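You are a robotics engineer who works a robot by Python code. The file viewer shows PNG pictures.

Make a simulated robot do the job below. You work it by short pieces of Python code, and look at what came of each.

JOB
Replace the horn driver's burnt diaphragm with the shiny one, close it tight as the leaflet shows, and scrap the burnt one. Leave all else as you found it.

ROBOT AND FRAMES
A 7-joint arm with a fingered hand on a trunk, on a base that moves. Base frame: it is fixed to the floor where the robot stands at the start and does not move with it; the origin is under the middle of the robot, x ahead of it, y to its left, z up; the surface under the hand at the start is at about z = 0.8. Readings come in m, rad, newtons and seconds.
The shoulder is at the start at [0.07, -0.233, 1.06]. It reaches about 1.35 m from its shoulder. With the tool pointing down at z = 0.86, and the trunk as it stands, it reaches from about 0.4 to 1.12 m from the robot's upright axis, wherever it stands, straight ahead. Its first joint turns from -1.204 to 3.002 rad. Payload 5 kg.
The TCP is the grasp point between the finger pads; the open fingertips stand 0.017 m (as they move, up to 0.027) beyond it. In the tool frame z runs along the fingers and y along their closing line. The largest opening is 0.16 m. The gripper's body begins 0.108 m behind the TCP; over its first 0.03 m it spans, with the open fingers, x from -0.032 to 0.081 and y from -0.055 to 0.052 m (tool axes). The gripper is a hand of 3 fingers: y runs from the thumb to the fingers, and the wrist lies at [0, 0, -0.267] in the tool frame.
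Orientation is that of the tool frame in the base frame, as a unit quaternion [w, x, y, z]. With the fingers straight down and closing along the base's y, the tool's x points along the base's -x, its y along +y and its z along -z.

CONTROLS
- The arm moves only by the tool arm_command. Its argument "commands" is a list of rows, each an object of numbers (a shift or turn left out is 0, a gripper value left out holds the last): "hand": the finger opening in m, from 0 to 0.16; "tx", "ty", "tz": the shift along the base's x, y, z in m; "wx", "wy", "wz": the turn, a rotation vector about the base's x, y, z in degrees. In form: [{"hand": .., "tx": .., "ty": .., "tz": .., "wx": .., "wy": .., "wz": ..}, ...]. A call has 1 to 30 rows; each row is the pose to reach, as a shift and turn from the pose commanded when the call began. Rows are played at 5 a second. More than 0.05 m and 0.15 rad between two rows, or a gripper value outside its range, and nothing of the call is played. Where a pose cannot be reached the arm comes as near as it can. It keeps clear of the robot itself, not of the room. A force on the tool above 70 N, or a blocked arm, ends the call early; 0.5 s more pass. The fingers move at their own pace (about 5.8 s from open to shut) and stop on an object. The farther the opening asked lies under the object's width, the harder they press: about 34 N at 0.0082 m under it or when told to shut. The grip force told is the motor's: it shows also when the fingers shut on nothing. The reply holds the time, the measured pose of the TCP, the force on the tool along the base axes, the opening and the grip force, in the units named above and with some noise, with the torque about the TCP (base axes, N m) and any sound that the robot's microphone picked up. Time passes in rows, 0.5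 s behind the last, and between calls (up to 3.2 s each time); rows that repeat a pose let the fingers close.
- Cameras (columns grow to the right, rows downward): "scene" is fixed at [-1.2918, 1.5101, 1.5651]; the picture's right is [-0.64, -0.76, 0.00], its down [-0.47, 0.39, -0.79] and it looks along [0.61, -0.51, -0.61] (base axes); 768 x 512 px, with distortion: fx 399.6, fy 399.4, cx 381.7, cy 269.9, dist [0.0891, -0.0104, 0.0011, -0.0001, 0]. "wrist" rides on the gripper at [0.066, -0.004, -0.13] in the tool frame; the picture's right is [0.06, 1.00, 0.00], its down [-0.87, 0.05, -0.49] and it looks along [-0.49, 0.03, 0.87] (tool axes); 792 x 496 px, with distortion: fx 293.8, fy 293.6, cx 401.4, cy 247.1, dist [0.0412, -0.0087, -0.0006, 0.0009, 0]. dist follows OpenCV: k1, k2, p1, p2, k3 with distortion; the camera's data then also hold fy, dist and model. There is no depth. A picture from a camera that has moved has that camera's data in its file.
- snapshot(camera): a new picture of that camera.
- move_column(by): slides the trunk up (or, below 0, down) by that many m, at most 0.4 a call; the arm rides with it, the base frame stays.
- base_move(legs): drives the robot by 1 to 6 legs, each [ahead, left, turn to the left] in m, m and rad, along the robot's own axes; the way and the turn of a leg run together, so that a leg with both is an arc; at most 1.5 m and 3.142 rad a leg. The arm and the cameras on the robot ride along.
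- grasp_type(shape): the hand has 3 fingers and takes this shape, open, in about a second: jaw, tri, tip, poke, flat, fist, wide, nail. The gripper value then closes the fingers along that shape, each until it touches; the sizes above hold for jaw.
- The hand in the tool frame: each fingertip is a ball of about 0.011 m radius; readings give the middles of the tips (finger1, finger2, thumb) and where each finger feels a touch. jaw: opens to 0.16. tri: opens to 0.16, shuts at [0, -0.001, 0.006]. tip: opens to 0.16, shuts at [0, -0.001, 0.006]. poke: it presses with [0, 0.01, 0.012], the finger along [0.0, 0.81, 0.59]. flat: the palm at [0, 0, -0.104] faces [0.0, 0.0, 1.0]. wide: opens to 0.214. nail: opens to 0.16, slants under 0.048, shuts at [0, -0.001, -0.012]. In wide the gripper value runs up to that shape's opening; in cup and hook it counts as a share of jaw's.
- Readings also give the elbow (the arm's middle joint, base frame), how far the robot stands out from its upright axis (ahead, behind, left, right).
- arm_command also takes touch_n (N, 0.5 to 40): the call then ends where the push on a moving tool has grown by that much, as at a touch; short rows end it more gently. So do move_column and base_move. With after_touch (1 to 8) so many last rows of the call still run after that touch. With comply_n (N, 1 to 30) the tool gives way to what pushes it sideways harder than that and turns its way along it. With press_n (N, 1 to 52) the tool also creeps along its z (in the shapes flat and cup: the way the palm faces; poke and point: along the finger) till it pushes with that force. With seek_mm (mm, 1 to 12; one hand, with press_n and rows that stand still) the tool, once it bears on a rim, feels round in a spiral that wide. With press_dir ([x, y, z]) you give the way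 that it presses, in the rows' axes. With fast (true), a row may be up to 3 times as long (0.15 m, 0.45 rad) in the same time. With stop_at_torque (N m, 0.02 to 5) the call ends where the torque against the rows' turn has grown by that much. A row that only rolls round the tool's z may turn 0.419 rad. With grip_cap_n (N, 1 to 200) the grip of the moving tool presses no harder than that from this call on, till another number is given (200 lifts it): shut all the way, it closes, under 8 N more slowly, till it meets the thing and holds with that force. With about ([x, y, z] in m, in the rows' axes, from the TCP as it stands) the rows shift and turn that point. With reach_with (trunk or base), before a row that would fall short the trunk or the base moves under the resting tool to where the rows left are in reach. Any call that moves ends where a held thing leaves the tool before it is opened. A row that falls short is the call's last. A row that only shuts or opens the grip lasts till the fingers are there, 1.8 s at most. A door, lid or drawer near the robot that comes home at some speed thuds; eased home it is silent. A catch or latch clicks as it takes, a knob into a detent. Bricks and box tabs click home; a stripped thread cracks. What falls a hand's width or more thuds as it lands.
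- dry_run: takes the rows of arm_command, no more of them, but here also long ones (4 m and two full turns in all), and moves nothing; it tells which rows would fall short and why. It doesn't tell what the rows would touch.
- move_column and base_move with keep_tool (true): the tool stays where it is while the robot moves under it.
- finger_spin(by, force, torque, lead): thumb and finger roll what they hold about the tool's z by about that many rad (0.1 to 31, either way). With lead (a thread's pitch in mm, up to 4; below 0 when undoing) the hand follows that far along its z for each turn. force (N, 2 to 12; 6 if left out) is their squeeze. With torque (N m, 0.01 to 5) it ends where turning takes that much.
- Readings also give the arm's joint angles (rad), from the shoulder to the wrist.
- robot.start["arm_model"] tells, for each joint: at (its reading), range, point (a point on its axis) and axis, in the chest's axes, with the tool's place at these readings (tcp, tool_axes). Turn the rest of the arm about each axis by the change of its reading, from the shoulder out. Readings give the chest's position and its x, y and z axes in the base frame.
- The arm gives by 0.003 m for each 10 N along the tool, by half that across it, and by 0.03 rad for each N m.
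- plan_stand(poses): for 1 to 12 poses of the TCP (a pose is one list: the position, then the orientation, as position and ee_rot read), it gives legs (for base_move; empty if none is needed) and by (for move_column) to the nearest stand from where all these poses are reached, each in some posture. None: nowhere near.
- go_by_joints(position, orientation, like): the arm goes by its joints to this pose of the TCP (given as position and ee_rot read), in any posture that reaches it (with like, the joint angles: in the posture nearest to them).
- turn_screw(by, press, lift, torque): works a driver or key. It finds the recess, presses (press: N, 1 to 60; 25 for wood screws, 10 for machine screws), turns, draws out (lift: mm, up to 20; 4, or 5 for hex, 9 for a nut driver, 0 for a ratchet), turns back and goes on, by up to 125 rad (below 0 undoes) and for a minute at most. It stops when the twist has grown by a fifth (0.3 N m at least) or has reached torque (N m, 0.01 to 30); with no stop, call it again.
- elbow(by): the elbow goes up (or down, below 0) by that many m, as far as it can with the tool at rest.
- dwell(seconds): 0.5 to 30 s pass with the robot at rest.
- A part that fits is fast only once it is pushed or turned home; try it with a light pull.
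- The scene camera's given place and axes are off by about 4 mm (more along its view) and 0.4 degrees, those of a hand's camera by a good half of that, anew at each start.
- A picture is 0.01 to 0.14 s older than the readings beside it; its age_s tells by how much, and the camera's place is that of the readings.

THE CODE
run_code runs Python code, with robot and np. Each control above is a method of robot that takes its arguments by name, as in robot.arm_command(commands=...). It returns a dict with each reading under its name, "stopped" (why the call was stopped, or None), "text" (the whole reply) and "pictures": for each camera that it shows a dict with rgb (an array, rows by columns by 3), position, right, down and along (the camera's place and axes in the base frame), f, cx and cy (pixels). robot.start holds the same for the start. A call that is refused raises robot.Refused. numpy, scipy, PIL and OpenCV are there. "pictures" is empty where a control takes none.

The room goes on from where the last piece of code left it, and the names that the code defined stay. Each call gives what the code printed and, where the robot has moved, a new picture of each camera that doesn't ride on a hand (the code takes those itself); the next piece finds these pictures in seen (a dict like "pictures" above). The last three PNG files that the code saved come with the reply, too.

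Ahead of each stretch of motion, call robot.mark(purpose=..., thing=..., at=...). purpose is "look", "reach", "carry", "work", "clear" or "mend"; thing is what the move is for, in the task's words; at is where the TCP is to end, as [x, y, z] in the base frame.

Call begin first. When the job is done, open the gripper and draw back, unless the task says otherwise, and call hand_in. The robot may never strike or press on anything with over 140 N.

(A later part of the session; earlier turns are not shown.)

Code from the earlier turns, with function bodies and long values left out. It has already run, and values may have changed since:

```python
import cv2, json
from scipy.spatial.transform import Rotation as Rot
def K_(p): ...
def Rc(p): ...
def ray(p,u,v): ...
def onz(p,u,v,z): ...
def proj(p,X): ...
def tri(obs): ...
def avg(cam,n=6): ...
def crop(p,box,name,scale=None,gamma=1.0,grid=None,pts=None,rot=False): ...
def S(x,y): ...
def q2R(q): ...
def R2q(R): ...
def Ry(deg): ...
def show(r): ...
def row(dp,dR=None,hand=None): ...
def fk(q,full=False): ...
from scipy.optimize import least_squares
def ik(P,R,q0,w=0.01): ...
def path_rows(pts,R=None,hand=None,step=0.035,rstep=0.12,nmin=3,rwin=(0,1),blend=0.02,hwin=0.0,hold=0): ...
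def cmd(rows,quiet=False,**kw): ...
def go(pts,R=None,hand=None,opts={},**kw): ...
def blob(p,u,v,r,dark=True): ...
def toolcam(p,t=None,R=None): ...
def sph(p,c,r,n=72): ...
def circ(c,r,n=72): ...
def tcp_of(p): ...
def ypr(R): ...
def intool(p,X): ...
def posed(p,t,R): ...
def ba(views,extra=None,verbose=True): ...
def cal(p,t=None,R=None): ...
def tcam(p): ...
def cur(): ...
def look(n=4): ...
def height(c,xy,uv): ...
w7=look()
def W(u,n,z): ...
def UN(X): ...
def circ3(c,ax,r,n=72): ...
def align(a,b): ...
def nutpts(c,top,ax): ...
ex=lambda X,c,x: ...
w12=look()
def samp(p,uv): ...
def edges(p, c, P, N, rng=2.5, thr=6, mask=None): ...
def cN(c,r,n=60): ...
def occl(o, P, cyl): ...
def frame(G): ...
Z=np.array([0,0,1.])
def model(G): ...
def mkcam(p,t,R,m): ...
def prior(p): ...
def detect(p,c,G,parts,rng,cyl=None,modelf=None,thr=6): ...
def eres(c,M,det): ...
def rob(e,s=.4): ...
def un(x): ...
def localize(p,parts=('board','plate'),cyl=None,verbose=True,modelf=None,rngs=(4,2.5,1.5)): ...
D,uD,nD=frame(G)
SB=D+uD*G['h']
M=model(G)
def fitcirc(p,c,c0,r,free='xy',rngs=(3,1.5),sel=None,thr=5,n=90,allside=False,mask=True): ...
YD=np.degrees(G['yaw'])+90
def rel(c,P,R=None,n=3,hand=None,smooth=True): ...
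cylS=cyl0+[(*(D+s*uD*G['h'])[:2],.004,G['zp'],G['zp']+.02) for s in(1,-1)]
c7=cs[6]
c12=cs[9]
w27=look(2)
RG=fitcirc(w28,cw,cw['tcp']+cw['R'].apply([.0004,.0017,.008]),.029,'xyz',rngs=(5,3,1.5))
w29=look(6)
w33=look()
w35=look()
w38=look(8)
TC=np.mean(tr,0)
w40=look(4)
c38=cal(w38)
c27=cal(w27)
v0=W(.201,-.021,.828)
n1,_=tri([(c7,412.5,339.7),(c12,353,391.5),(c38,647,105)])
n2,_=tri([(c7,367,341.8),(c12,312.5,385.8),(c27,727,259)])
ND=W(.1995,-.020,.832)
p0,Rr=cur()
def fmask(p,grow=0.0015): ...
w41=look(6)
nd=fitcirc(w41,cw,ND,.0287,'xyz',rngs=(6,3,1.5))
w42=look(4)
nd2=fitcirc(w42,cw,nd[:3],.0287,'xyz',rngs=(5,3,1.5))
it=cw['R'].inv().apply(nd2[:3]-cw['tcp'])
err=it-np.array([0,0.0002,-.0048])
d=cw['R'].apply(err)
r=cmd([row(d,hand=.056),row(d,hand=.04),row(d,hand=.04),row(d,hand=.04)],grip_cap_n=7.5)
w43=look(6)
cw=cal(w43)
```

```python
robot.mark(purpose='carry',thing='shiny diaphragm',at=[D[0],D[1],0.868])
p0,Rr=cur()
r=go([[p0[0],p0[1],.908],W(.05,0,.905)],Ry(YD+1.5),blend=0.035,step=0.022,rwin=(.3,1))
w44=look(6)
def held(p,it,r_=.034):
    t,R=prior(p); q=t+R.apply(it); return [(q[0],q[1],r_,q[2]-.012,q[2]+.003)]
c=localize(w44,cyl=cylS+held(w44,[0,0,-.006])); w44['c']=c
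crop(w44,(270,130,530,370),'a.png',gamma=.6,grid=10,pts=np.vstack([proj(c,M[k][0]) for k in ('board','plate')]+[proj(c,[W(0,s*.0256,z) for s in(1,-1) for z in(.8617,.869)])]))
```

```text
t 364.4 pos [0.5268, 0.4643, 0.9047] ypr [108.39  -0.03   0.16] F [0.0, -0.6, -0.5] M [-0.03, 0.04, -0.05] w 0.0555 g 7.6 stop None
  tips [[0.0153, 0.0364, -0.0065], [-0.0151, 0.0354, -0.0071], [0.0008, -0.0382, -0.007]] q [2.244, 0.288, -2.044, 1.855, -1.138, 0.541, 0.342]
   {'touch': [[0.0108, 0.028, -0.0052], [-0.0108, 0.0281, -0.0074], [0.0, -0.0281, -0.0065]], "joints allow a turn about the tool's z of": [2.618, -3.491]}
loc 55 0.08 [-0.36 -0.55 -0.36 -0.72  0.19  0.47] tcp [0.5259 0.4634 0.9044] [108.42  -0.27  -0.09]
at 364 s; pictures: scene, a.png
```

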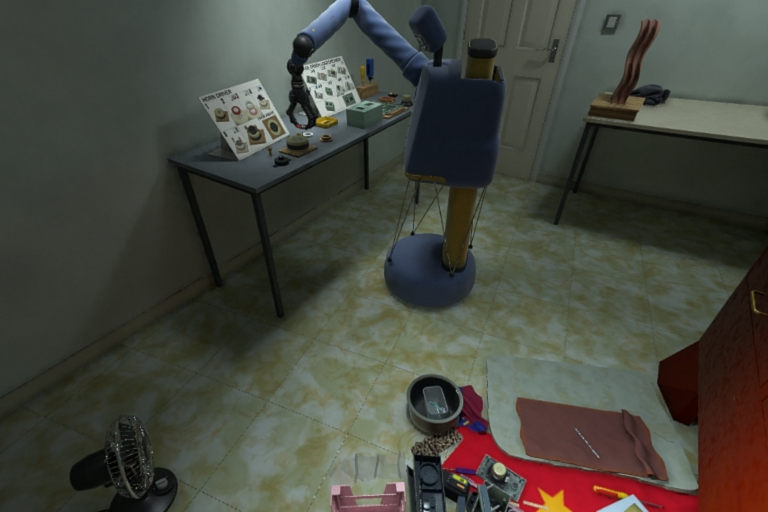

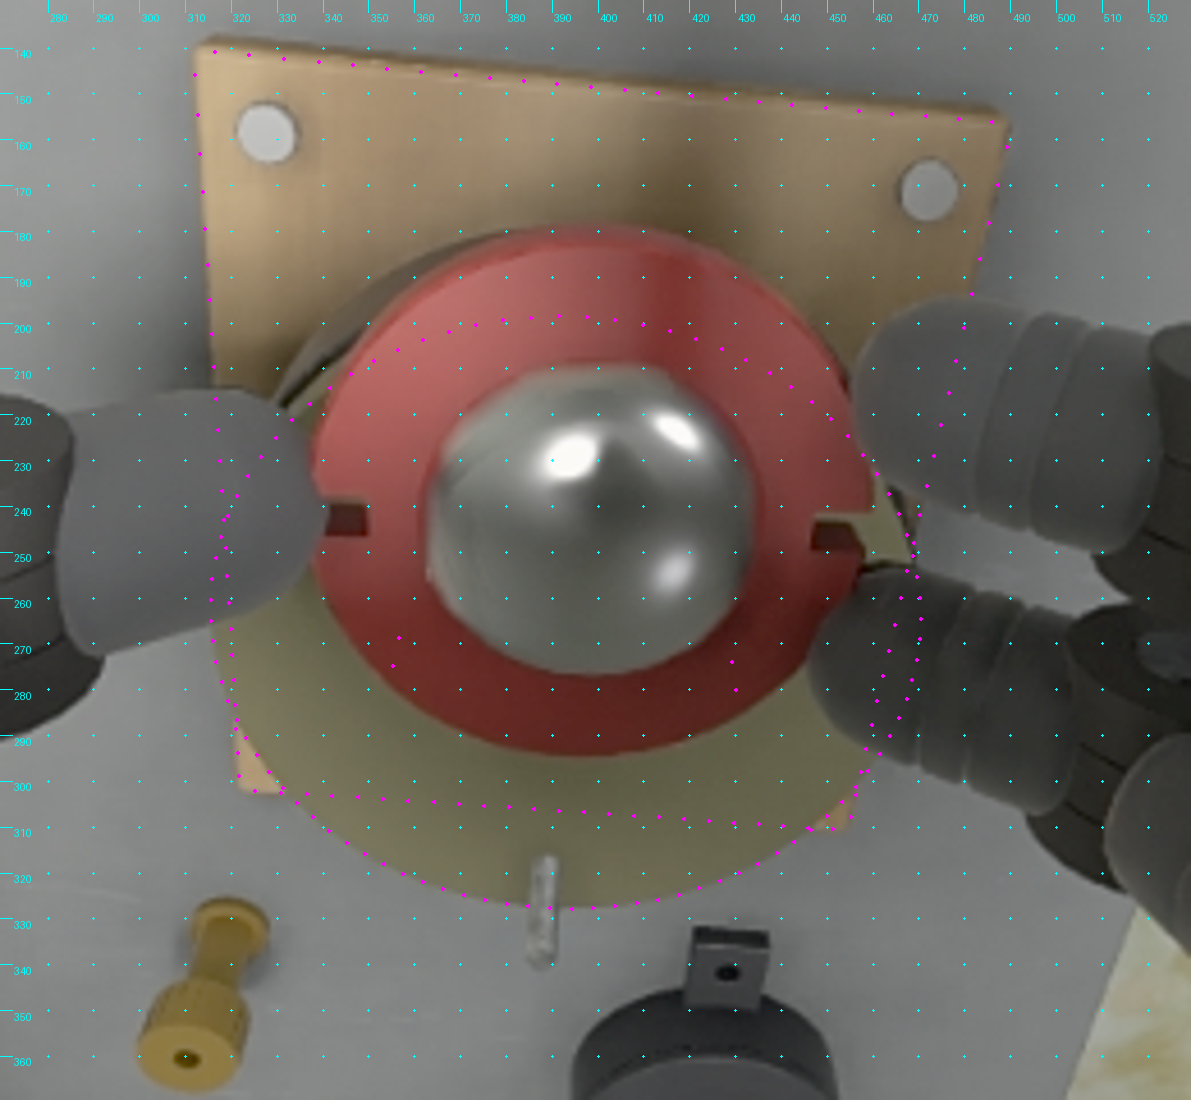

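```python
def discmodel(rr=.0287,hw=.00205,ri=.0229):
    P,N=cN([0,0,0],rr,120); k=abs(P[:,0])>.004; P,N=P[k],N[k]; isr=[True]*len(P)
    Q=[];NN=[]
    for s in(1,-1):
        for y in np.linspace(.0238,.0268,5):
            for t in(1,-1): Q.append([t*hw,s*y,0]);NN.append([-t,0,0])
        for x_ in(-.001,0,.001): Q.append([x_,s*ri,0]);NN.append([0,s,0])
    return np.vstack([P,Q]),np.vstack([N,NN]),np.array(isr+[False]*len(Q))
DP,DN,DR=discmodel()
def fitbody(p,c,P0,N0,isr,t0,R0_,rngs=(4,2.5,1.5,1.5),tilt_sd=.05,thick=.0075,thr=4):
    mk=fmask(p,0); y=np.zeros(6)
    pose=lambda y:(t0+y[:3],Rot.from_rotvec(y[3:])*R0_)
    for rng in rngs:
        t,R=pose(y); P=t+R.apply(P0);N=R.apply(N0)
        i,uv,n2=edges(p,c,P,N,rng,thr)
        side=((proj(c,P[i]-Z*thick)-proj(c,P[i]))*n2).sum(1)
        ok=(~isr[i])|(((side<.3)|(side>3.2))&~mk[uv[:,1].astype(int),uv[:,0].astype(int)])
        i,uv,n2=i[ok],uv[ok],n2[ok]
        ff=lambda y:((proj(c,pose(y)[0]+pose(y)[1].apply(P0[i]))-uv)*n2).sum(1)
        y=least_squares(lambda y:np.r_[rob(ff(y),.5 if rng<2 else 1),y[3:5]/tilt_sd],y,x_scale=.001).x
    t,R=pose(y); print('body',len(i),(~isr[i]).sum(),np.round(np.median(abs(ff(y))),2),'UN',UN(t),'rot(u,n,z) deg',np.round((RD.inv()*R).as_rotvec(degrees=True),2))
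    return t,R,uv
RD=Rot.from_matrix(np.array([uD,nD,Z]).T)
for p_ in (w29,w33,w35): fitbody(p_,p_['c'],DP,DN,DR,W(0,0,.8692),RD)
fitbody(w41,cal(w41),DP,DN,DR,nd[:3],RD); fitbody(w42,cal(w42),DP,DN,DR,nd[:3],RD);fitbody(w43,cal(w43),DP,DN,DR,nd[:3],RD)
c=w44['c']; t,R,uv=fitbody(w44,c,DP,DN,DR,c['tcp']+c['R'].apply([0,0,-.007]),RD)
print(c['R'].inv().apply(t-c['tcp']))
crop(w44,(320,165,480,310),'a.png',gamma=.6,pts=np.vstack([proj(c,t+R.apply(DP))]))
```

```text
body 80 10 0.08 UN [ 0.0005 -0.0005  0.8703] rot(u,n,z) deg [ 0.33 -0.12 -0.51]
body 90 20 0.12 UN [0.0008 0.0006 0.8703] rot(u,n,z) deg [-0.39  0.06 -0.13]
body 86 14 0.1 UN [ 0.002  -0.0007  0.8708] rot(u,n,z) deg [ 0.46  2.53 -0.17]
body 105 21 0.22 UN [ 0.2011 -0.02    0.8323] rot(u,n,z) deg [ 0.42 -1.52 -0.26]
body 110 26 0.23 UN [ 0.2001 -0.0192  0.8315] rot(u,n,z) deg [-1.82 -0.85  0.95]
body 93 19 0.23 UN [ 0.2026 -0.0207  0.8342] rot(u,n,z) deg [ 3.05  5.43 -4.23]
body 92 21 0.1 UN [ 0.0507 -0.0004  0.9131] rot(u,n,z) deg [2.96 3.07 1.44]
[ 0.0002  0.0011 -0.0087]
at 364 s; pictures: a.png
```

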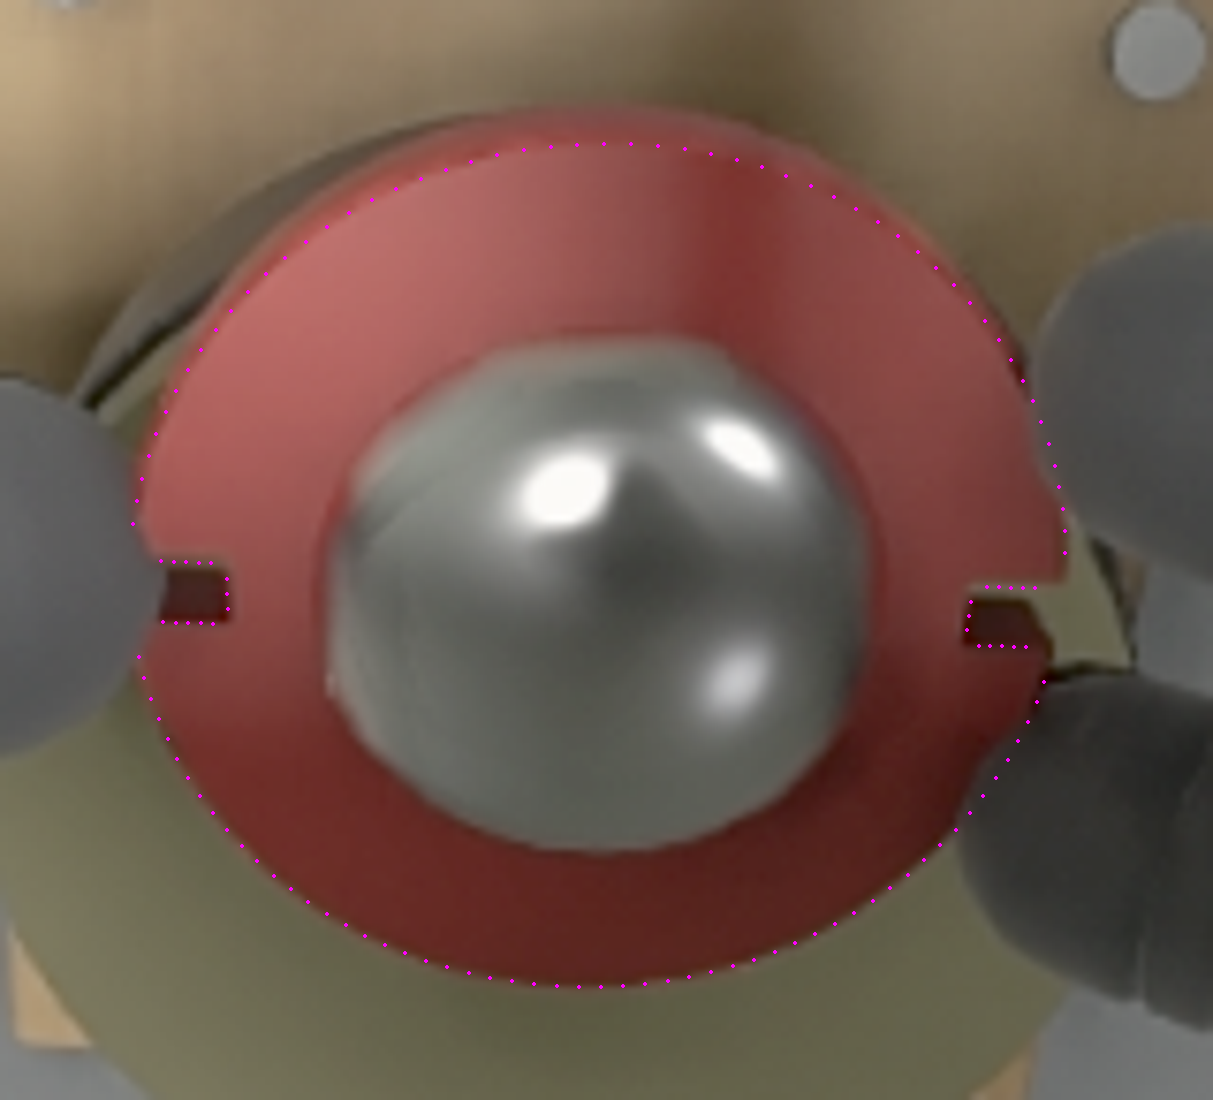

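```python
def fitdisc(p,c,t0,R0_,rr=.029,thick=.0075,tilt_sd=.05,rngs=(3,2,1.5,1.2),notch=True,inner=None,thr=4,name=None,verbose=True):
    Pt,Nt=cN([0,0,0],rr,160); k=(abs(Pt[:,0])>.004)|(not notch); Pt,Nt=Pt[k],Nt[k]
    P0=[Pt,Pt-Z*thick];N0=[Nt,Nt];kind=[0]*len(Pt)+[1]*len(Pt)
    if notch: P0.append(DP[~DR]);N0.append(DN[~DR]);kind+=[2]*int((~DR).sum())
    if inner:
        Pi,Ni=cN([0,0,0],inner,100); P0+=[Pi,Pi-Z*thick];N0+=[-Ni,-Ni];kind+=[0]*100+[1]*100
    P0=np.vstack(P0);N0=np.vstack(N0);kind=np.array(kind)
    mk=fmask(p,0.0005); y=np.zeros(6)
    pose=lambda y:(t0+y[:3],Rot.from_rotvec(y[3:])*R0_)
    for rng in rngs:
        t,R=pose(y); P=t+R.apply(P0);N=R.apply(N0)
        i,uv,n2=edges(p,c,P,N,rng,thr)
        side=((proj(c,P[i]-R.apply(Z)*thick)-proj(c,P[i]))*n2).sum(1); free=~mk[uv[:,1].astype(int),uv[:,0].astype(int)]
        ok=(kind[i]==2)|((kind[i]==0)&((side<.2)|(side>3.5))&free)|((kind[i]==1)&(side>.2)&free)
        i,uv,n2=i[ok],uv[ok],n2[ok]
        ff=lambda y:((proj(c,pose(y)[0]+pose(y)[1].apply(P0[i]))-uv)*n2).sum(1)
        y=least_squares(lambda y:np.r_[rob(ff(y),.5 if rng<2 else 1),y[3:5]/tilt_sd,y[5]/.2],y,x_scale=.001).x
    t,R=pose(y)
    if verbose: print('disc',np.bincount(kind[i]),np.round(np.median(abs(ff(y))),2),'UN',UN(t),'rot(u,n,z)',np.round((RD.inv()*R).as_rotvec(degrees=True),2),'in tool',c['R'].inv().apply(t-c['tcp']))
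    if name: crop(p,(320,160,480,310),name,gamma=.6,pts=uv)
    return t,R
for th in (.007,.008):
    print(th)
    for p_ in (w29,w33,w35): fitdisc(p_,p_['c'],W(0,0,.8692),RD,thick=th)
    for p_ in (w41,w42): fitdisc(p_,cal(p_),nd[:3]-[0,0,.001],RD,thick=th)
    t,R=fitdisc(w44,c,c['tcp']+c['R'].apply([0,0.001,-.0075]),RD*Rot.from_rotvec([0,2,1.4],degrees=True),thick=th,name='a.png')
```

```text
0.007
disc [92 53  9] 0.07 UN [-0.0002 -0.0004  0.8686] rot(u,n,z) [ 0.36 -0.1  -2.32] in tool [0.0017 0.0007 0.0329]
disc [91 53 12] 0.08 UN [0.0001 0.0006 0.8688] rot(u,n,z) [ 0.06 -0.76  0.13] in tool [0.0006 0.0005 0.0349]
disc [92 50 13] 0.12 UN [-0.0007 -0.0001  0.8677] rot(u,n,z) [-0.03  0.77  1.16] in tool [-0.0009  0.0006 -0.0028]
disc [96 56 25] 0.14 UN [ 0.2006 -0.0201  0.8308] rot(u,n,z) [ 0.42 -0.98  0.11] in tool [0.0013 0.0005 0.0188]
disc [100  51  20] 0.15 UN [ 0.1999 -0.0196  0.8306] rot(u,n,z) [-0.55 -0.28  0.06] in tool [-0.0007 -0.0008 -0.0027]
disc [82 41 21] 0.23 UN [ 0.0506 -0.0003  0.913 ] rot(u,n,z) [2.51 1.91 1.63] in tool [ 0.0001  0.001  -0.0086]
0.008
disc [90 55 13] 0.08 UN [-0.0004 -0.0004  0.8685] rot(u,n,z) [ 0.31 -0.84 -2.45] in tool [0.0015 0.0007 0.0329]
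disc [90 52 14] 0.09 UN [-0.0002  0.0006  0.8687] rot(u,n,z) [-0.15 -1.24  0.33] in tool [0.0003 0.0005 0.0351]
disc [95 51 14] 0.21 UN [-0.001  0.     0.867] rot(u,n,z) [-0.04  1.48  1.18] in tool [-0.0012  0.0006 -0.0021]
disc [102  57  21] 0.13 UN [ 0.2004 -0.0202  0.8309] rot(u,n,z) [ 0.77 -1.84 -0.5 ] in tool [0.001  0.0006 0.0188]
disc [92 52 26] 0.14 UN [ 0.1996 -0.0195  0.8304] rot(u,n,z) [-0.62 -0.76  0.24] in tool [-0.001  -0.0009 -0.0026]
disc [89 45 21] 0.15 UN [ 0.0504 -0.0004  0.9127] rot(u,n,z) [2.84 2.2  1.46] in tool [-0.0001  0.0011 -0.0083]
at 364 s; pictures: a.png
```

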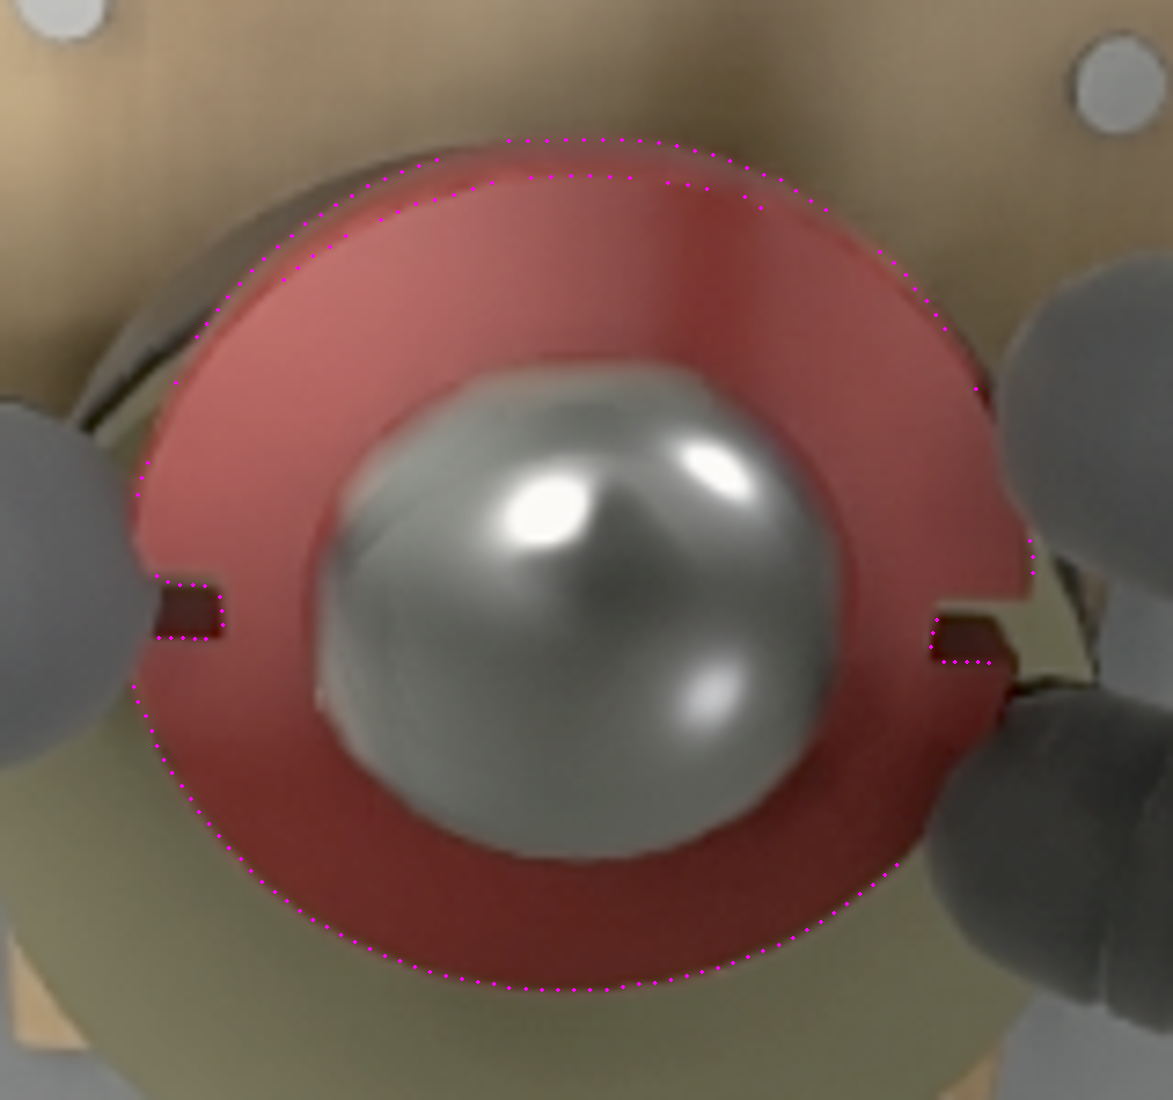

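```python
c41=localize(w41,cyl=cylS)
crop(w41,(300,425,410,490),'b.png',gamma=.7,pts=np.vstack([proj(c41,circ(W(0,0,.8617),r_,40)) for r_ in(.015,.019)]+[proj(c41,[W(0,.0256,z) for z in(.8617,.8687)])]))
c=w44['c']
itD=np.array([0.0,.00105,-.0084]); RinD=c['R'].inv()*RD*Rot.from_rotvec([1.5,2.2,1.2],degrees=True)
Rt=RD*RinD.inv(); print(ypr(Rt))
tgt=W(0,0,.8687+.013)-Rt.apply(itD)
off=cur()[0]-c['tcp']
r=go([[*(tgt+off)[:2],.903],tgt+off],Rt,blend=0.015,step=0.015)
w45=look(6); c=localize(w45,cyl=cylS+held(w45,itD)); w45['c']=c
t,R=fitdisc(w45,c,c['tcp']+c['R'].apply(itD),RD,thick=.007)
sbp=proj(c,SB+Z*.8825)[0]; print('stud',sbp,blob(w45,*sbp,4.5,False))
crop(w45,(270,90,530,340),'a.png',gamma=.6,grid=10,pts=np.vstack([proj(c,M[k][0]) for k in ('board','plate')]+[proj(c,[W(0,s*.0256,z) for s in(1,-1) for z in(.8687,t[2])])]))
```

```text
loc 75 0.09 [-0.28  0.46 -0.01 -0.2  -0.64  0.04] tcp [0.5494 0.3154 0.8496] [106.86   0.13   0.02]
[107.24   1.9    1.44]
t 366.3 pos [0.5124, 0.5123, 0.8735] ypr [107.17   1.71   1.16] F [0.1, 0.4, -0.4] M [0.01, 0.03, -0.03] w 0.0555 g 7.6 stop None
  tips [[0.0153, 0.0364, -0.0065], [-0.0151, 0.0354, -0.0071], [0.0008, -0.0382, -0.007]] q [2.187, 0.183, -2.056, 1.744, -1.138, 0.562, 0.354]
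   {'touch': [[0.0111, 0.0281, -0.0048], [-0.0105, 0.0287, -0.0072], [-0.0006, -0.0286, -0.0077]], "joints allow a turn about the tool's z of": [2.618, -3.491]}
loc 85 0.28 [-0.85  0.25 -0.55  1.37  1.02  0.37] tcp [0.5113 0.5125 0.8735] [107.09   1.44   1.18]
disc [72 52 22] 0.19 UN [-0.001   0.0001  0.8818] rot(u,n,z) [0.92 0.98 0.45] in tool [ 0.0001  0.0009 -0.0083]
stud [405.6658 143.969 ] (np.float64(405.07005818473976), np.float64(144.41688264565622))
at 366 s; pictures: scene, b.png, a.png
```

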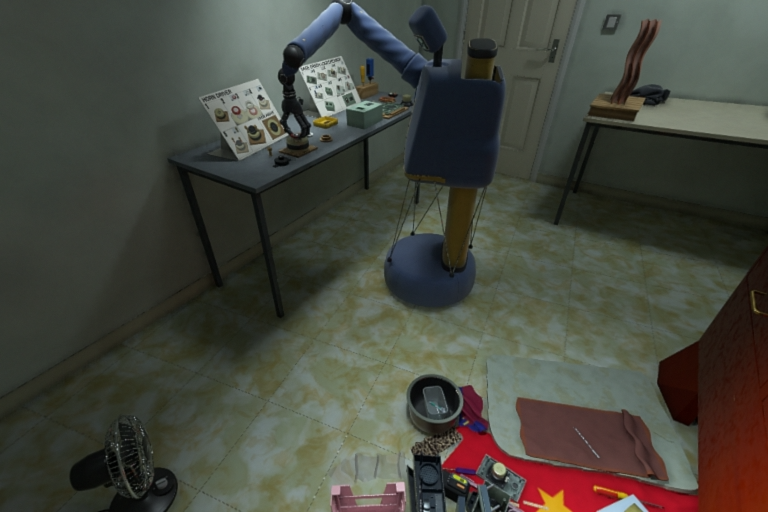

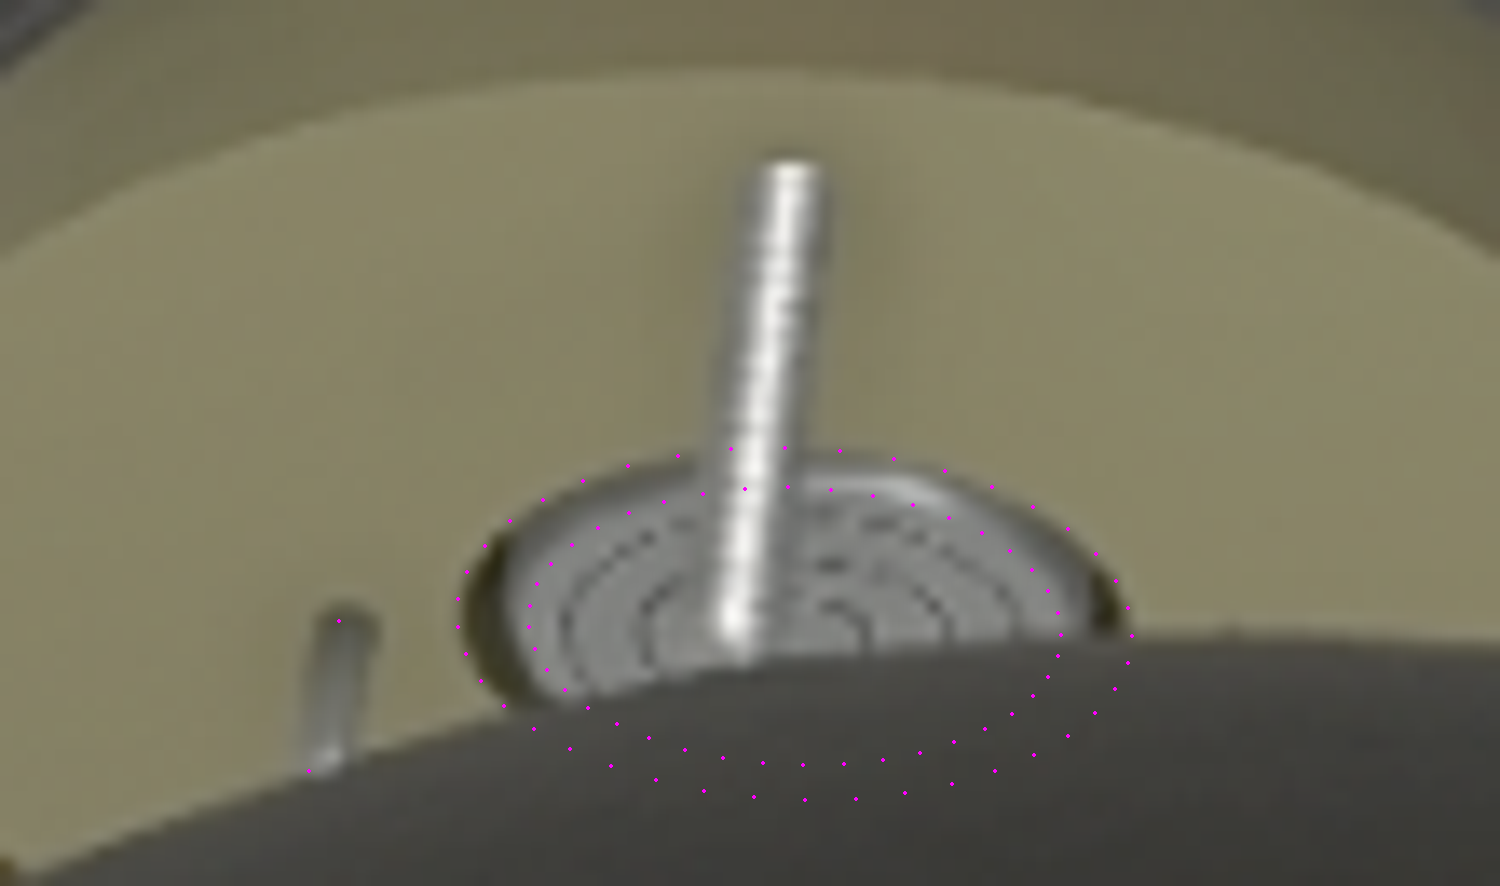

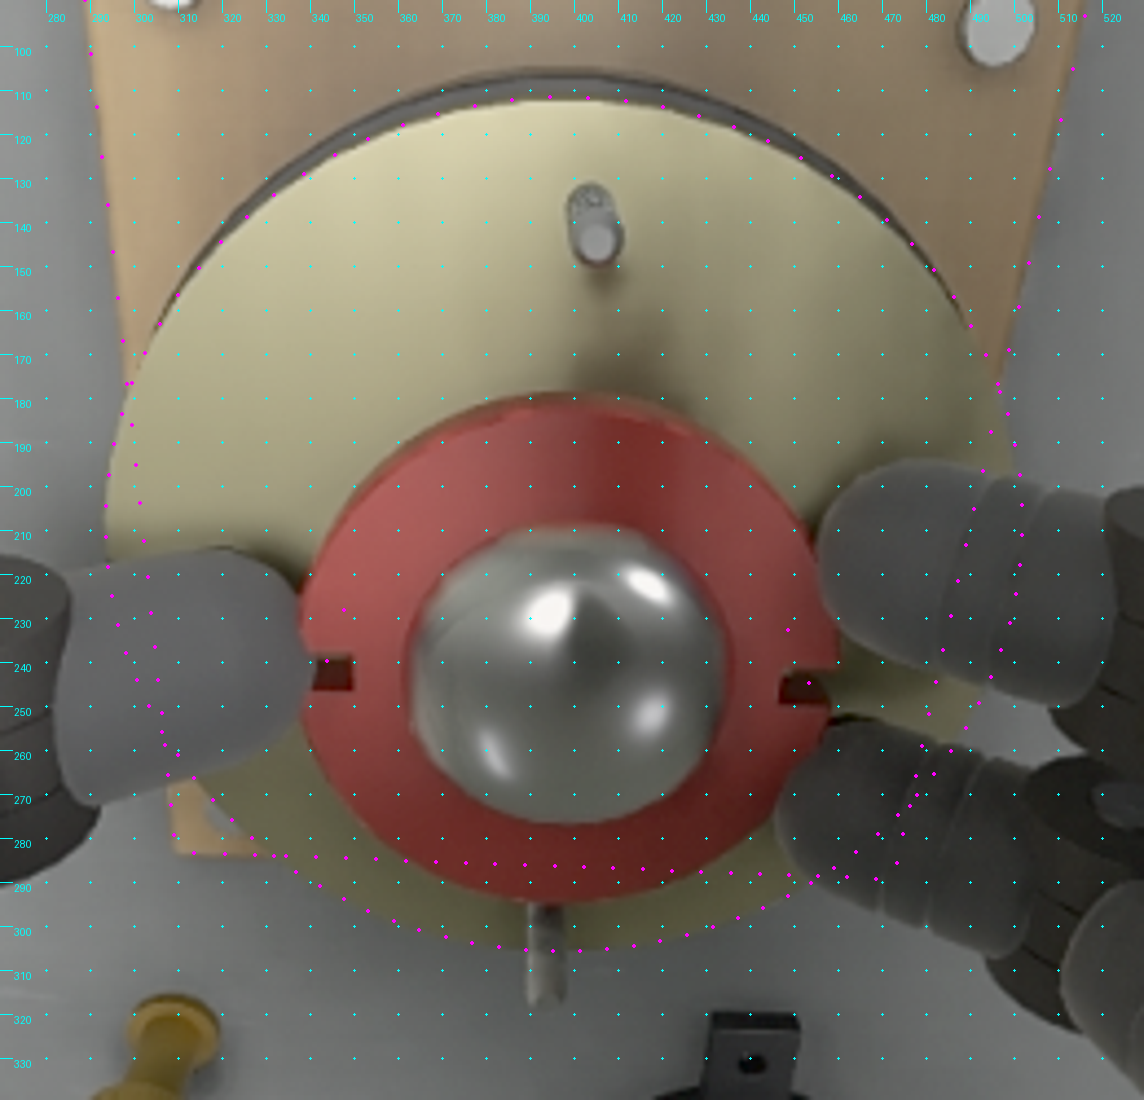

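```python
d=uD*.0008
r=cmd([row(d+[0,0,-z]) for z in np.arange(.001,.0121,.001)],touch_n=2.5); print(r['text'].split('fingertips')[1][-400:])
w46=look(6); c=localize(w46,cyl=cylS+held(w46,itD)); w46['c']=c
t,R=fitdisc(w46,c,c['tcp']+c['R'].apply(itD),RD,thick=.007)
crop(w46,(300,150,500,330),'a.png',gamma=.5,grid=10,pts=np.vstack([proj(c,M[k][0]) for k in ('plate',)]+[proj(c,[W(0,s*.0256,z) for s in(1,-1) for z in(.8687,t[2])])]))
```

```text
t 368.6 pos [0.512, 0.5118, 0.8673] ypr [107.1    1.71   1.16] F [0.6, -0.2, 0.4] M [0.01, -0.04, -0.02] w 0.0555 g 7.8 stop stopped in row 9: the force on the tool changed by as much as was asked; the commanded pose now lies on the row's line, as far along as the tool got
  tips [[0.0153, 0.0364, -0.0065], [-0.0151, 0.0356, -0.0071], [0.0008, -0.0382, -0.007]] q [2.18, 0.185, -2.056, 1.749, -1.134, 0.552, 0.36]
   {'touch': [[0.0113, 0.0277, -0.0042], [-0.0109, 0.0281, -0.0065], [-0.0013, -0.0297, -0.004]], "joints allow a turn about the tool's z of": [2.618, -3.491], 'stopped in row 9': "the force on the tool changed by as much as was asked; the commanded pose now lies on the row's line, as far along as the tool got"}
l left (down, up): [-0.449, 0.491]
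robot x, y, heading: [-0.0003, -0.0019, 0.697]
stands out: [0.816, 0.28, 0.28, 0.388]
chest position: [0.0047, 0.0016, 1.0578]
chest axes: [[0.7645, 0.6446, -0.0046], [-0.6446, 0.7645, 0.0019], [0.0048, 0.0015, 1.0]]
stopped in row 9: the force on the tool changed by as much as was asked; the commanded pose now lies on the row's line, as far along as the tool got
loc 93 0.3 [ 0.25  0.24 -0.63  1.11  1.15  0.2 ] tcp [0.5114 0.5116 0.8673] [107.04   1.4    1.03]
disc [64 52 25] 0.14 UN [-0.     -0.0002  0.8757] rot(u,n,z) [2.   1.55 0.12] in tool [ 0.0002  0.0011 -0.0084]
at 369 s; pictures: scene, a.png
```

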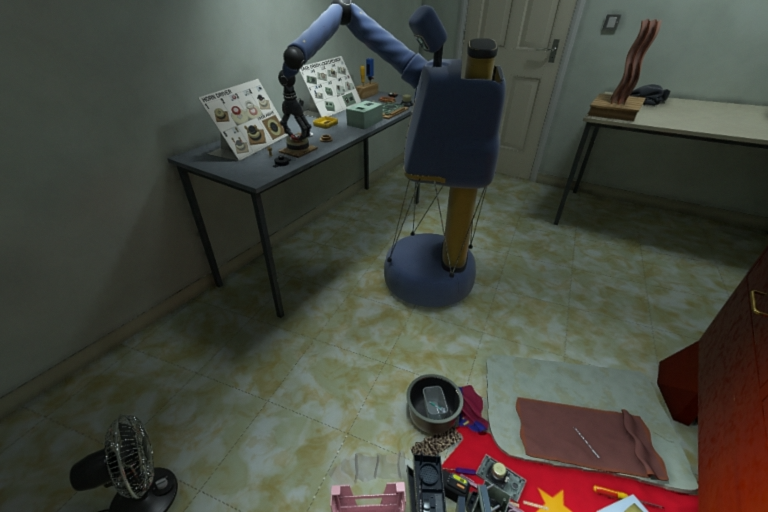

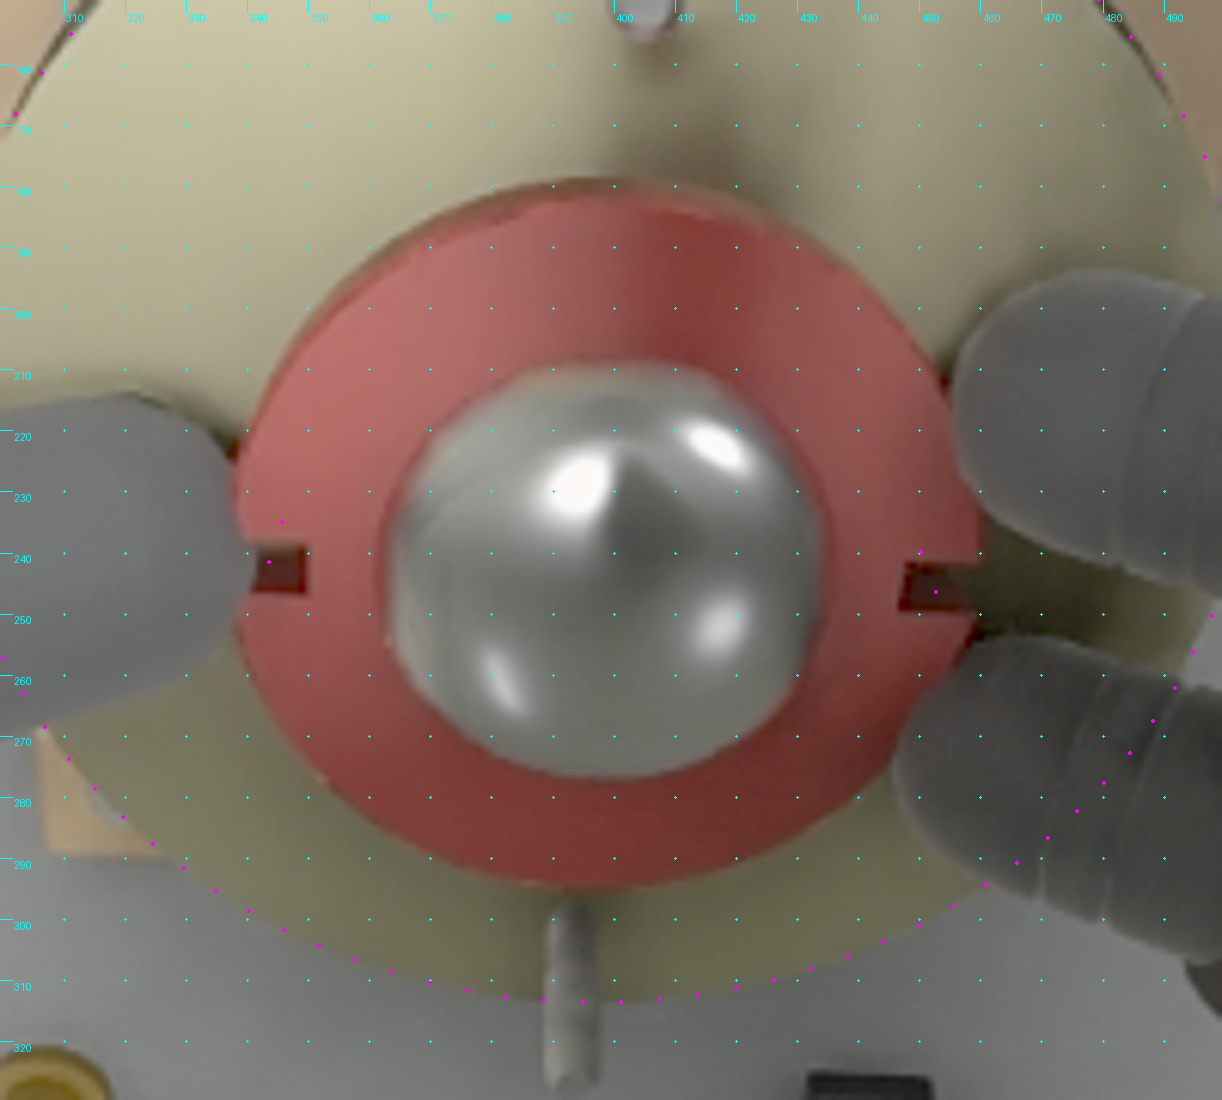

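```python
r=cmd([row([0,0,0],hand=.061),row([0,0,0],hand=.061),row([0,0,.0015],hand=.061),row([0,0,.003],hand=.061)]); print(r['text'][-300:])
w47=look(6); c=localize(w47,cyl=cylS); w47['c']=c
t,R=fitdisc(w47,c,W(0,0,.869),RD,thick=.007,rngs=(6,4,3,2,1.5,1.2))
crop(w47,(300,150,500,330),'a.png',gamma=.5,grid=10,pts=np.vstack([proj(c,circ(W(0,0,.8687),.029))]+[proj(c,[W(0,s*.0256,z) for s in(1,-1) for z in(.868,)])]))
```

```text
t 370.4 pos [0.5127, 0.5115, 0.8701] ypr [107.11   1.89   1.6 ] F [-0.5, 0.2, 2.6] M [0.01, -0.07, -0.01] w 0.0595 g 0.1 stop None
  tips [[0.0151, 0.0389, -0.0015], [-0.0152, 0.0384, -0.0018], [-0.0005, -0.0391, -0.005]] q [2.182, 0.183, -2.054, 1.744, -1.14, 0.562, 0.353]
   {'touch': [None, None, [-0.007, -0.0383, 0.0097]], "joints allow a turn about the tool's z of": [2.618, -3.491]}
bout the tool's z of: [2.618, -3.491]
trunk travel left (down, up): [-0.449, 0.491]
robot x, y, heading: [-0.0003, -0.0019, 0.697]
stands out: [0.816, 0.28, 0.28, 0.387]
chest position: [0.0046, 0.0015, 1.0577]
chest axes: [[0.7645, 0.6446, -0.0045], [-0.6446, 0.7645, 0.0019], [0.0046, 0.0015, 1.0]]
loc 91 0.27 [-0.6   0.9   0.15  1.22  0.91  0.58] tcp [0.5113 0.512  0.8706] [107.11   1.72   1.48]
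disc [98 53 16] 0.1 UN [-0.0004 -0.0003  0.8684] rot(u,n,z) [1.8  0.38 0.75] in tool [-0.0001  0.001   0.0022]
at 370 s; pictures: scene, a.png
```

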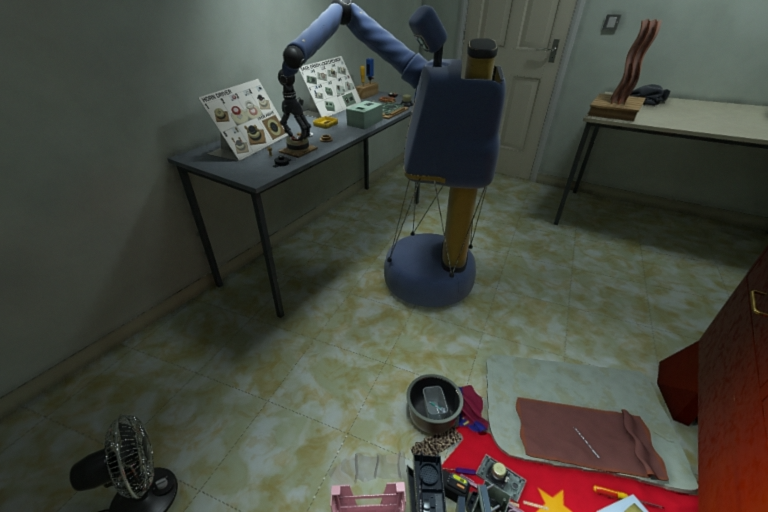

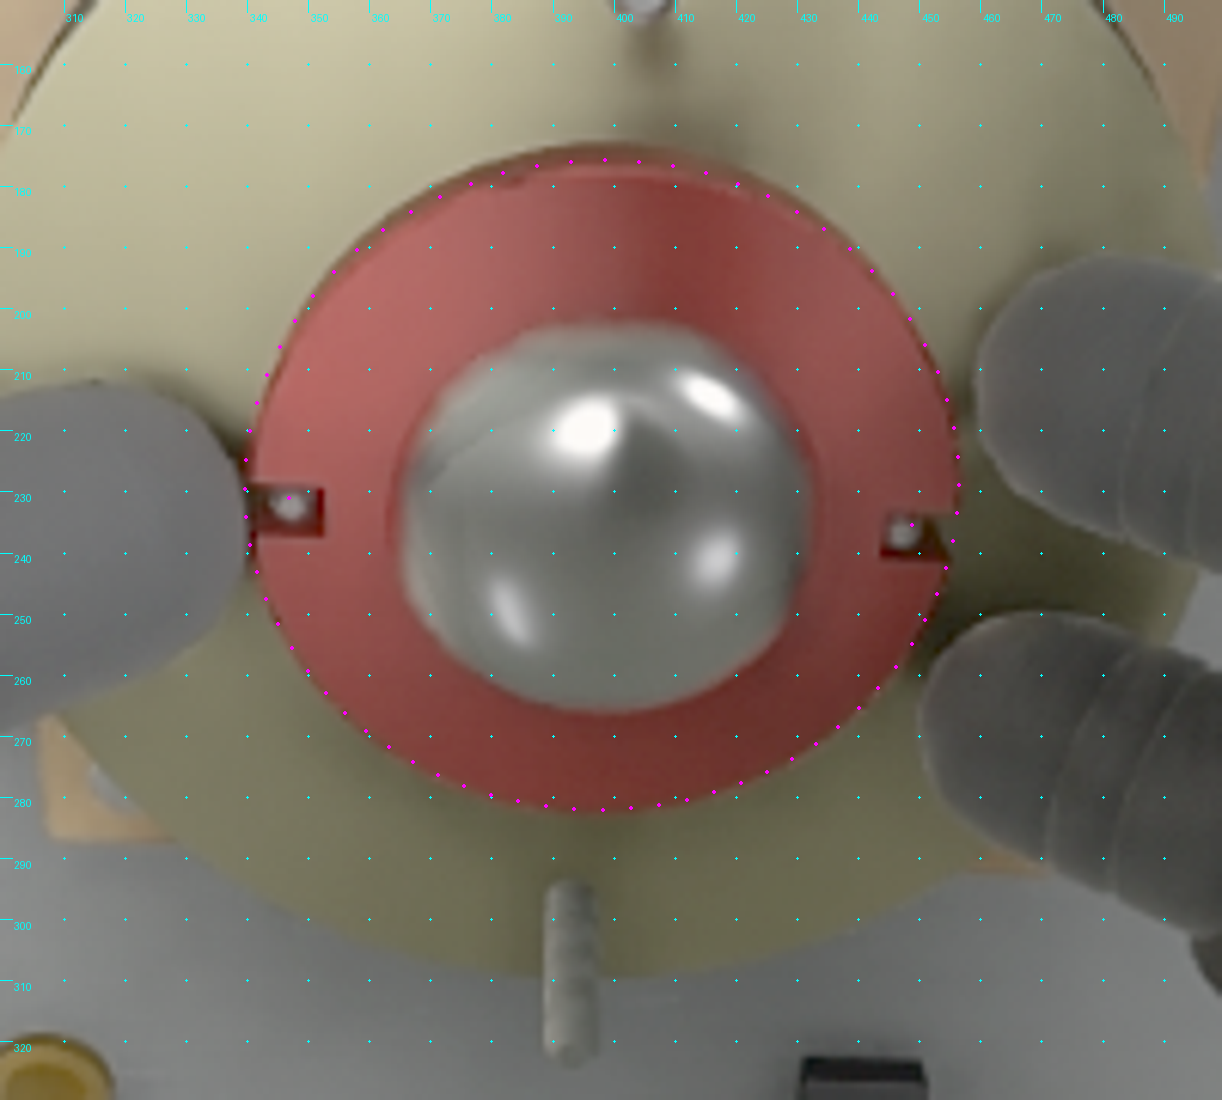

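```python
robot.mark(purpose='reach',thing='white ring',at=[RG[0],RG[1],0.81])
p0,Rr=cur()
r=go([[p0[0],p0[1],.918],[RG[0],RG[1],.91],[RG[0],RG[1],.83]],Ry(YD),blend=0.025,step=0.035,rwin=(.15,.8))
w48=look(4); cw=cal(w48)
t,R=fitdisc(w48,cw,RG[:3],RD,thick=.01,notch=False,inner=.0185,rngs=(6,4,3,2,1.5),tilt_sd=.003)
crop(w48,(200,120,600,480),'a.png',gamma=.7,pts=proj(cw,circ(t,.029)))
assert np.linalg.norm(t-RG[:3])<.004
r=cmd(rel(cw,t+[0,0,.003],Ry(YD),4))
w49=look(3); cw=cal(w49)
t,R=fitdisc(w49,cw,t,RD,thick=.01,notch=False,inner=.0185,rngs=(5,3,2,1.5),tilt_sd=.003)
```

```text
t 373.9 pos [0.6731, 0.351, 0.8287] ypr [107.09   0.     0.  ] F [-0.1, 0.0, -0.7] M [0.0, 0.02, -0.01] w 0.0614 g 0.0 stop None
  tips [[0.0148, 0.0397, -0.0028], [-0.016, 0.0399, -0.0016], [-0.0003, -0.0423, -0.0033]] q [2.213, 0.515, -2.224, 1.894, -1.115, 0.422, 0.124]
   {"joints allow a turn about the tool's z of": [2.967, -3.142]}
disc [219 102] 0.16 UN [0.1985 0.1076 0.8102] rot(u,n,z) [0.02 0.33 0.21] in tool [-0.0011  0.0001  0.0193]
t 375.0 pos [0.673, 0.354, 0.8136] ypr [106.58   0.     0.  ] F [-0.2, -0.1, -1.0] M [-0.02, 0.0, -0.02] w 0.0614 g 0.0 stop None
  tips [[0.0148, 0.0397, -0.0028], [-0.016, 0.0399, -0.0016], [-0.0003, -0.0423, -0.0033]] q [2.155, 0.536, -2.169, 1.89, -1.159, 0.38, 0.122]
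   {"joints allow a turn about the tool's z of": [2.967, -3.142]}
disc [227  98] 0.19 UN [0.1977 0.1088 0.8108] rot(u,n,z) [-0.04  0.26 -0.52] in tool [-0.0004 -0.      0.0035]
at 375 s; pictures: scene, a.png
```

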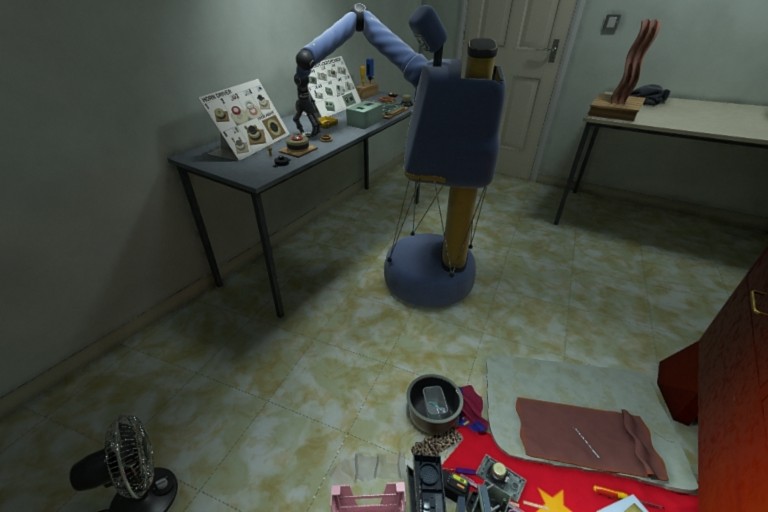

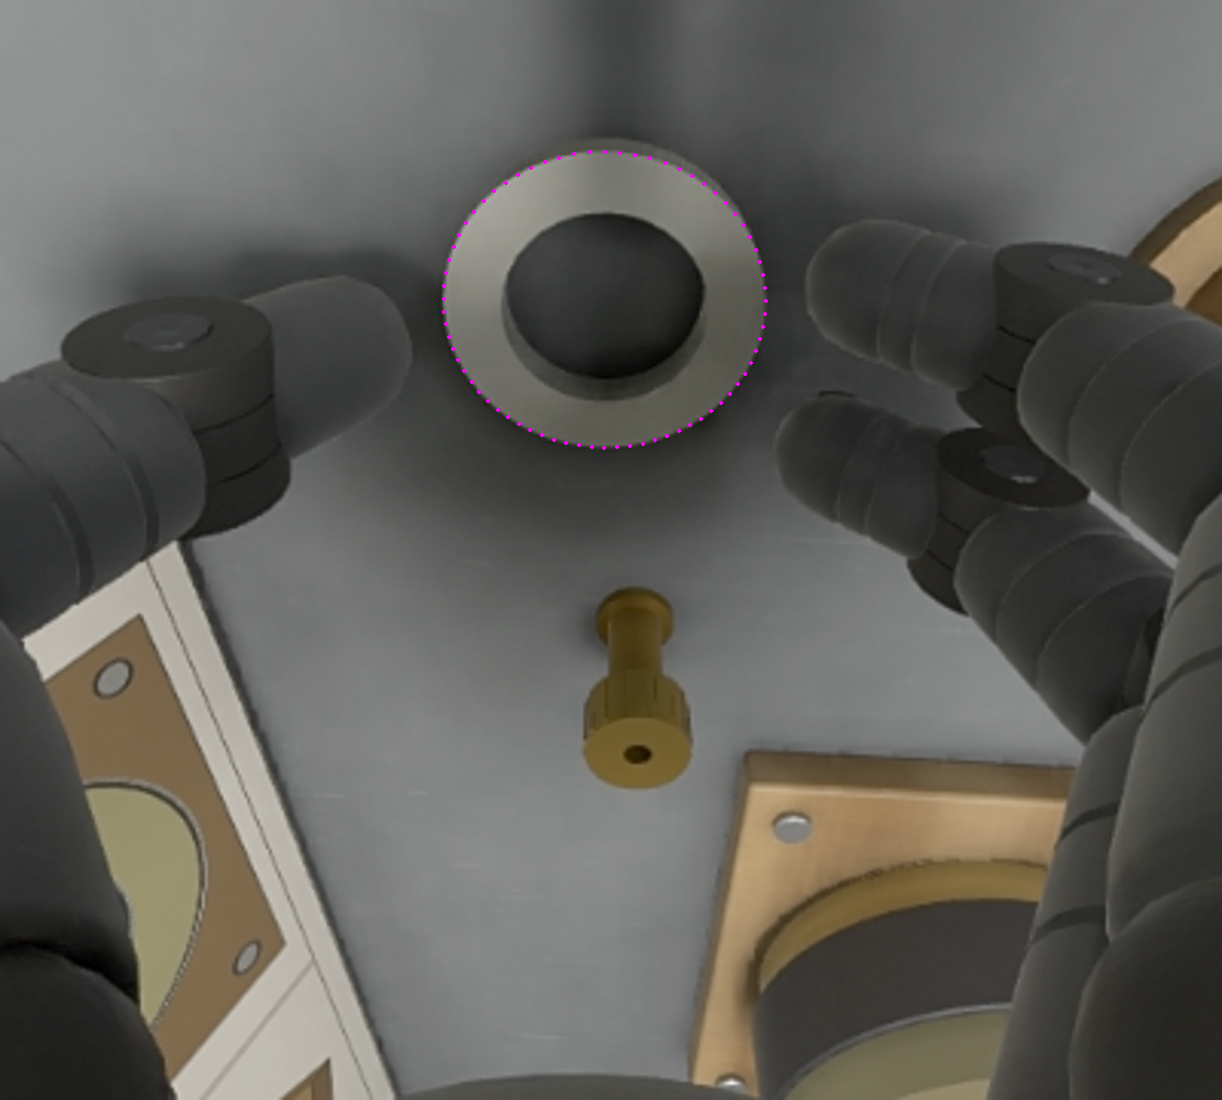

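```python
r=cmd([row([0,0,-z],hand=.058) for z in np.arange(.001,.0091,.001)],touch_n=2.5)
assert r['stopped']
r=cmd([row([0,0,0],hand=.04)]*4,grip_cap_n=7,press_n=3)
w50=look(4); cw=cal(w50)
t,R=fitdisc(w50,cw,t,RD,thick=.01,notch=False,inner=.0185,rngs=(5,3,2,1.5))
crop(w50,(290,150,510,320),'a.png',gamma=.6)
```

```text
t 376.9 pos [0.6723, 0.3528, 0.8089] ypr [106.58  -0.07  -0.09] F [-0.6, -0.3, 0.1] M [0.01, -0.02, 0.01] w 0.0571 g 0.0 stop stopped in row 7: the force on the tool changed by as much as was asked; the commanded pose now lies on the row's line, as far along as the tool got
  tips [[0.0153, 0.0389, -0.0038], [-0.0152, 0.039, -0.0048], [0.0, -0.0415, -0.0062]] q [2.147, 0.536, -2.169, 1.892, -1.155, 0.37, 0.126]
   {'touch': [None, None, [-0.0009, -0.0392, 0.0081]], "joints allow a turn about the tool's z of": [2.967, -3.142], 'stopped in row 7': "the force on the tool changed by as much as was asked; the commanded pose now lies on the row's line, as far along as the tool got"}
t 378.9 pos [0.6719, 0.3527, 0.8073] ypr [106.58   0.     0.  ] F [0.3, -0.2, 2.7] M [0.02, 0.02, -0.04] w 0.0457 g 7.3 stop None
  tips [[0.0147, 0.0323, -0.012], [-0.0149, 0.0318, -0.0115], [-0.0001, -0.0368, -0.0104]] q [2.147, 0.536, -2.169, 1.89, -1.155, 0.372, 0.124]
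   {'mean force': [0.19, 0.01, 2.67], 'touch': [[0.0088, 0.0262, -0.0013], [-0.0093, 0.0259, -0.0011], [0.0003, -0.0301, -0.0001]], "joints allow a turn about the tool's z of": [2.967, -3.142]}
disc [198 101] 0.23 UN [0.1989 0.1088 0.8105] rot(u,n,z) [-0.23  0.98  0.03] in tool [ 0.0002 -0.001  -0.0027]
at 379 s; pictures: scene, a.png
```

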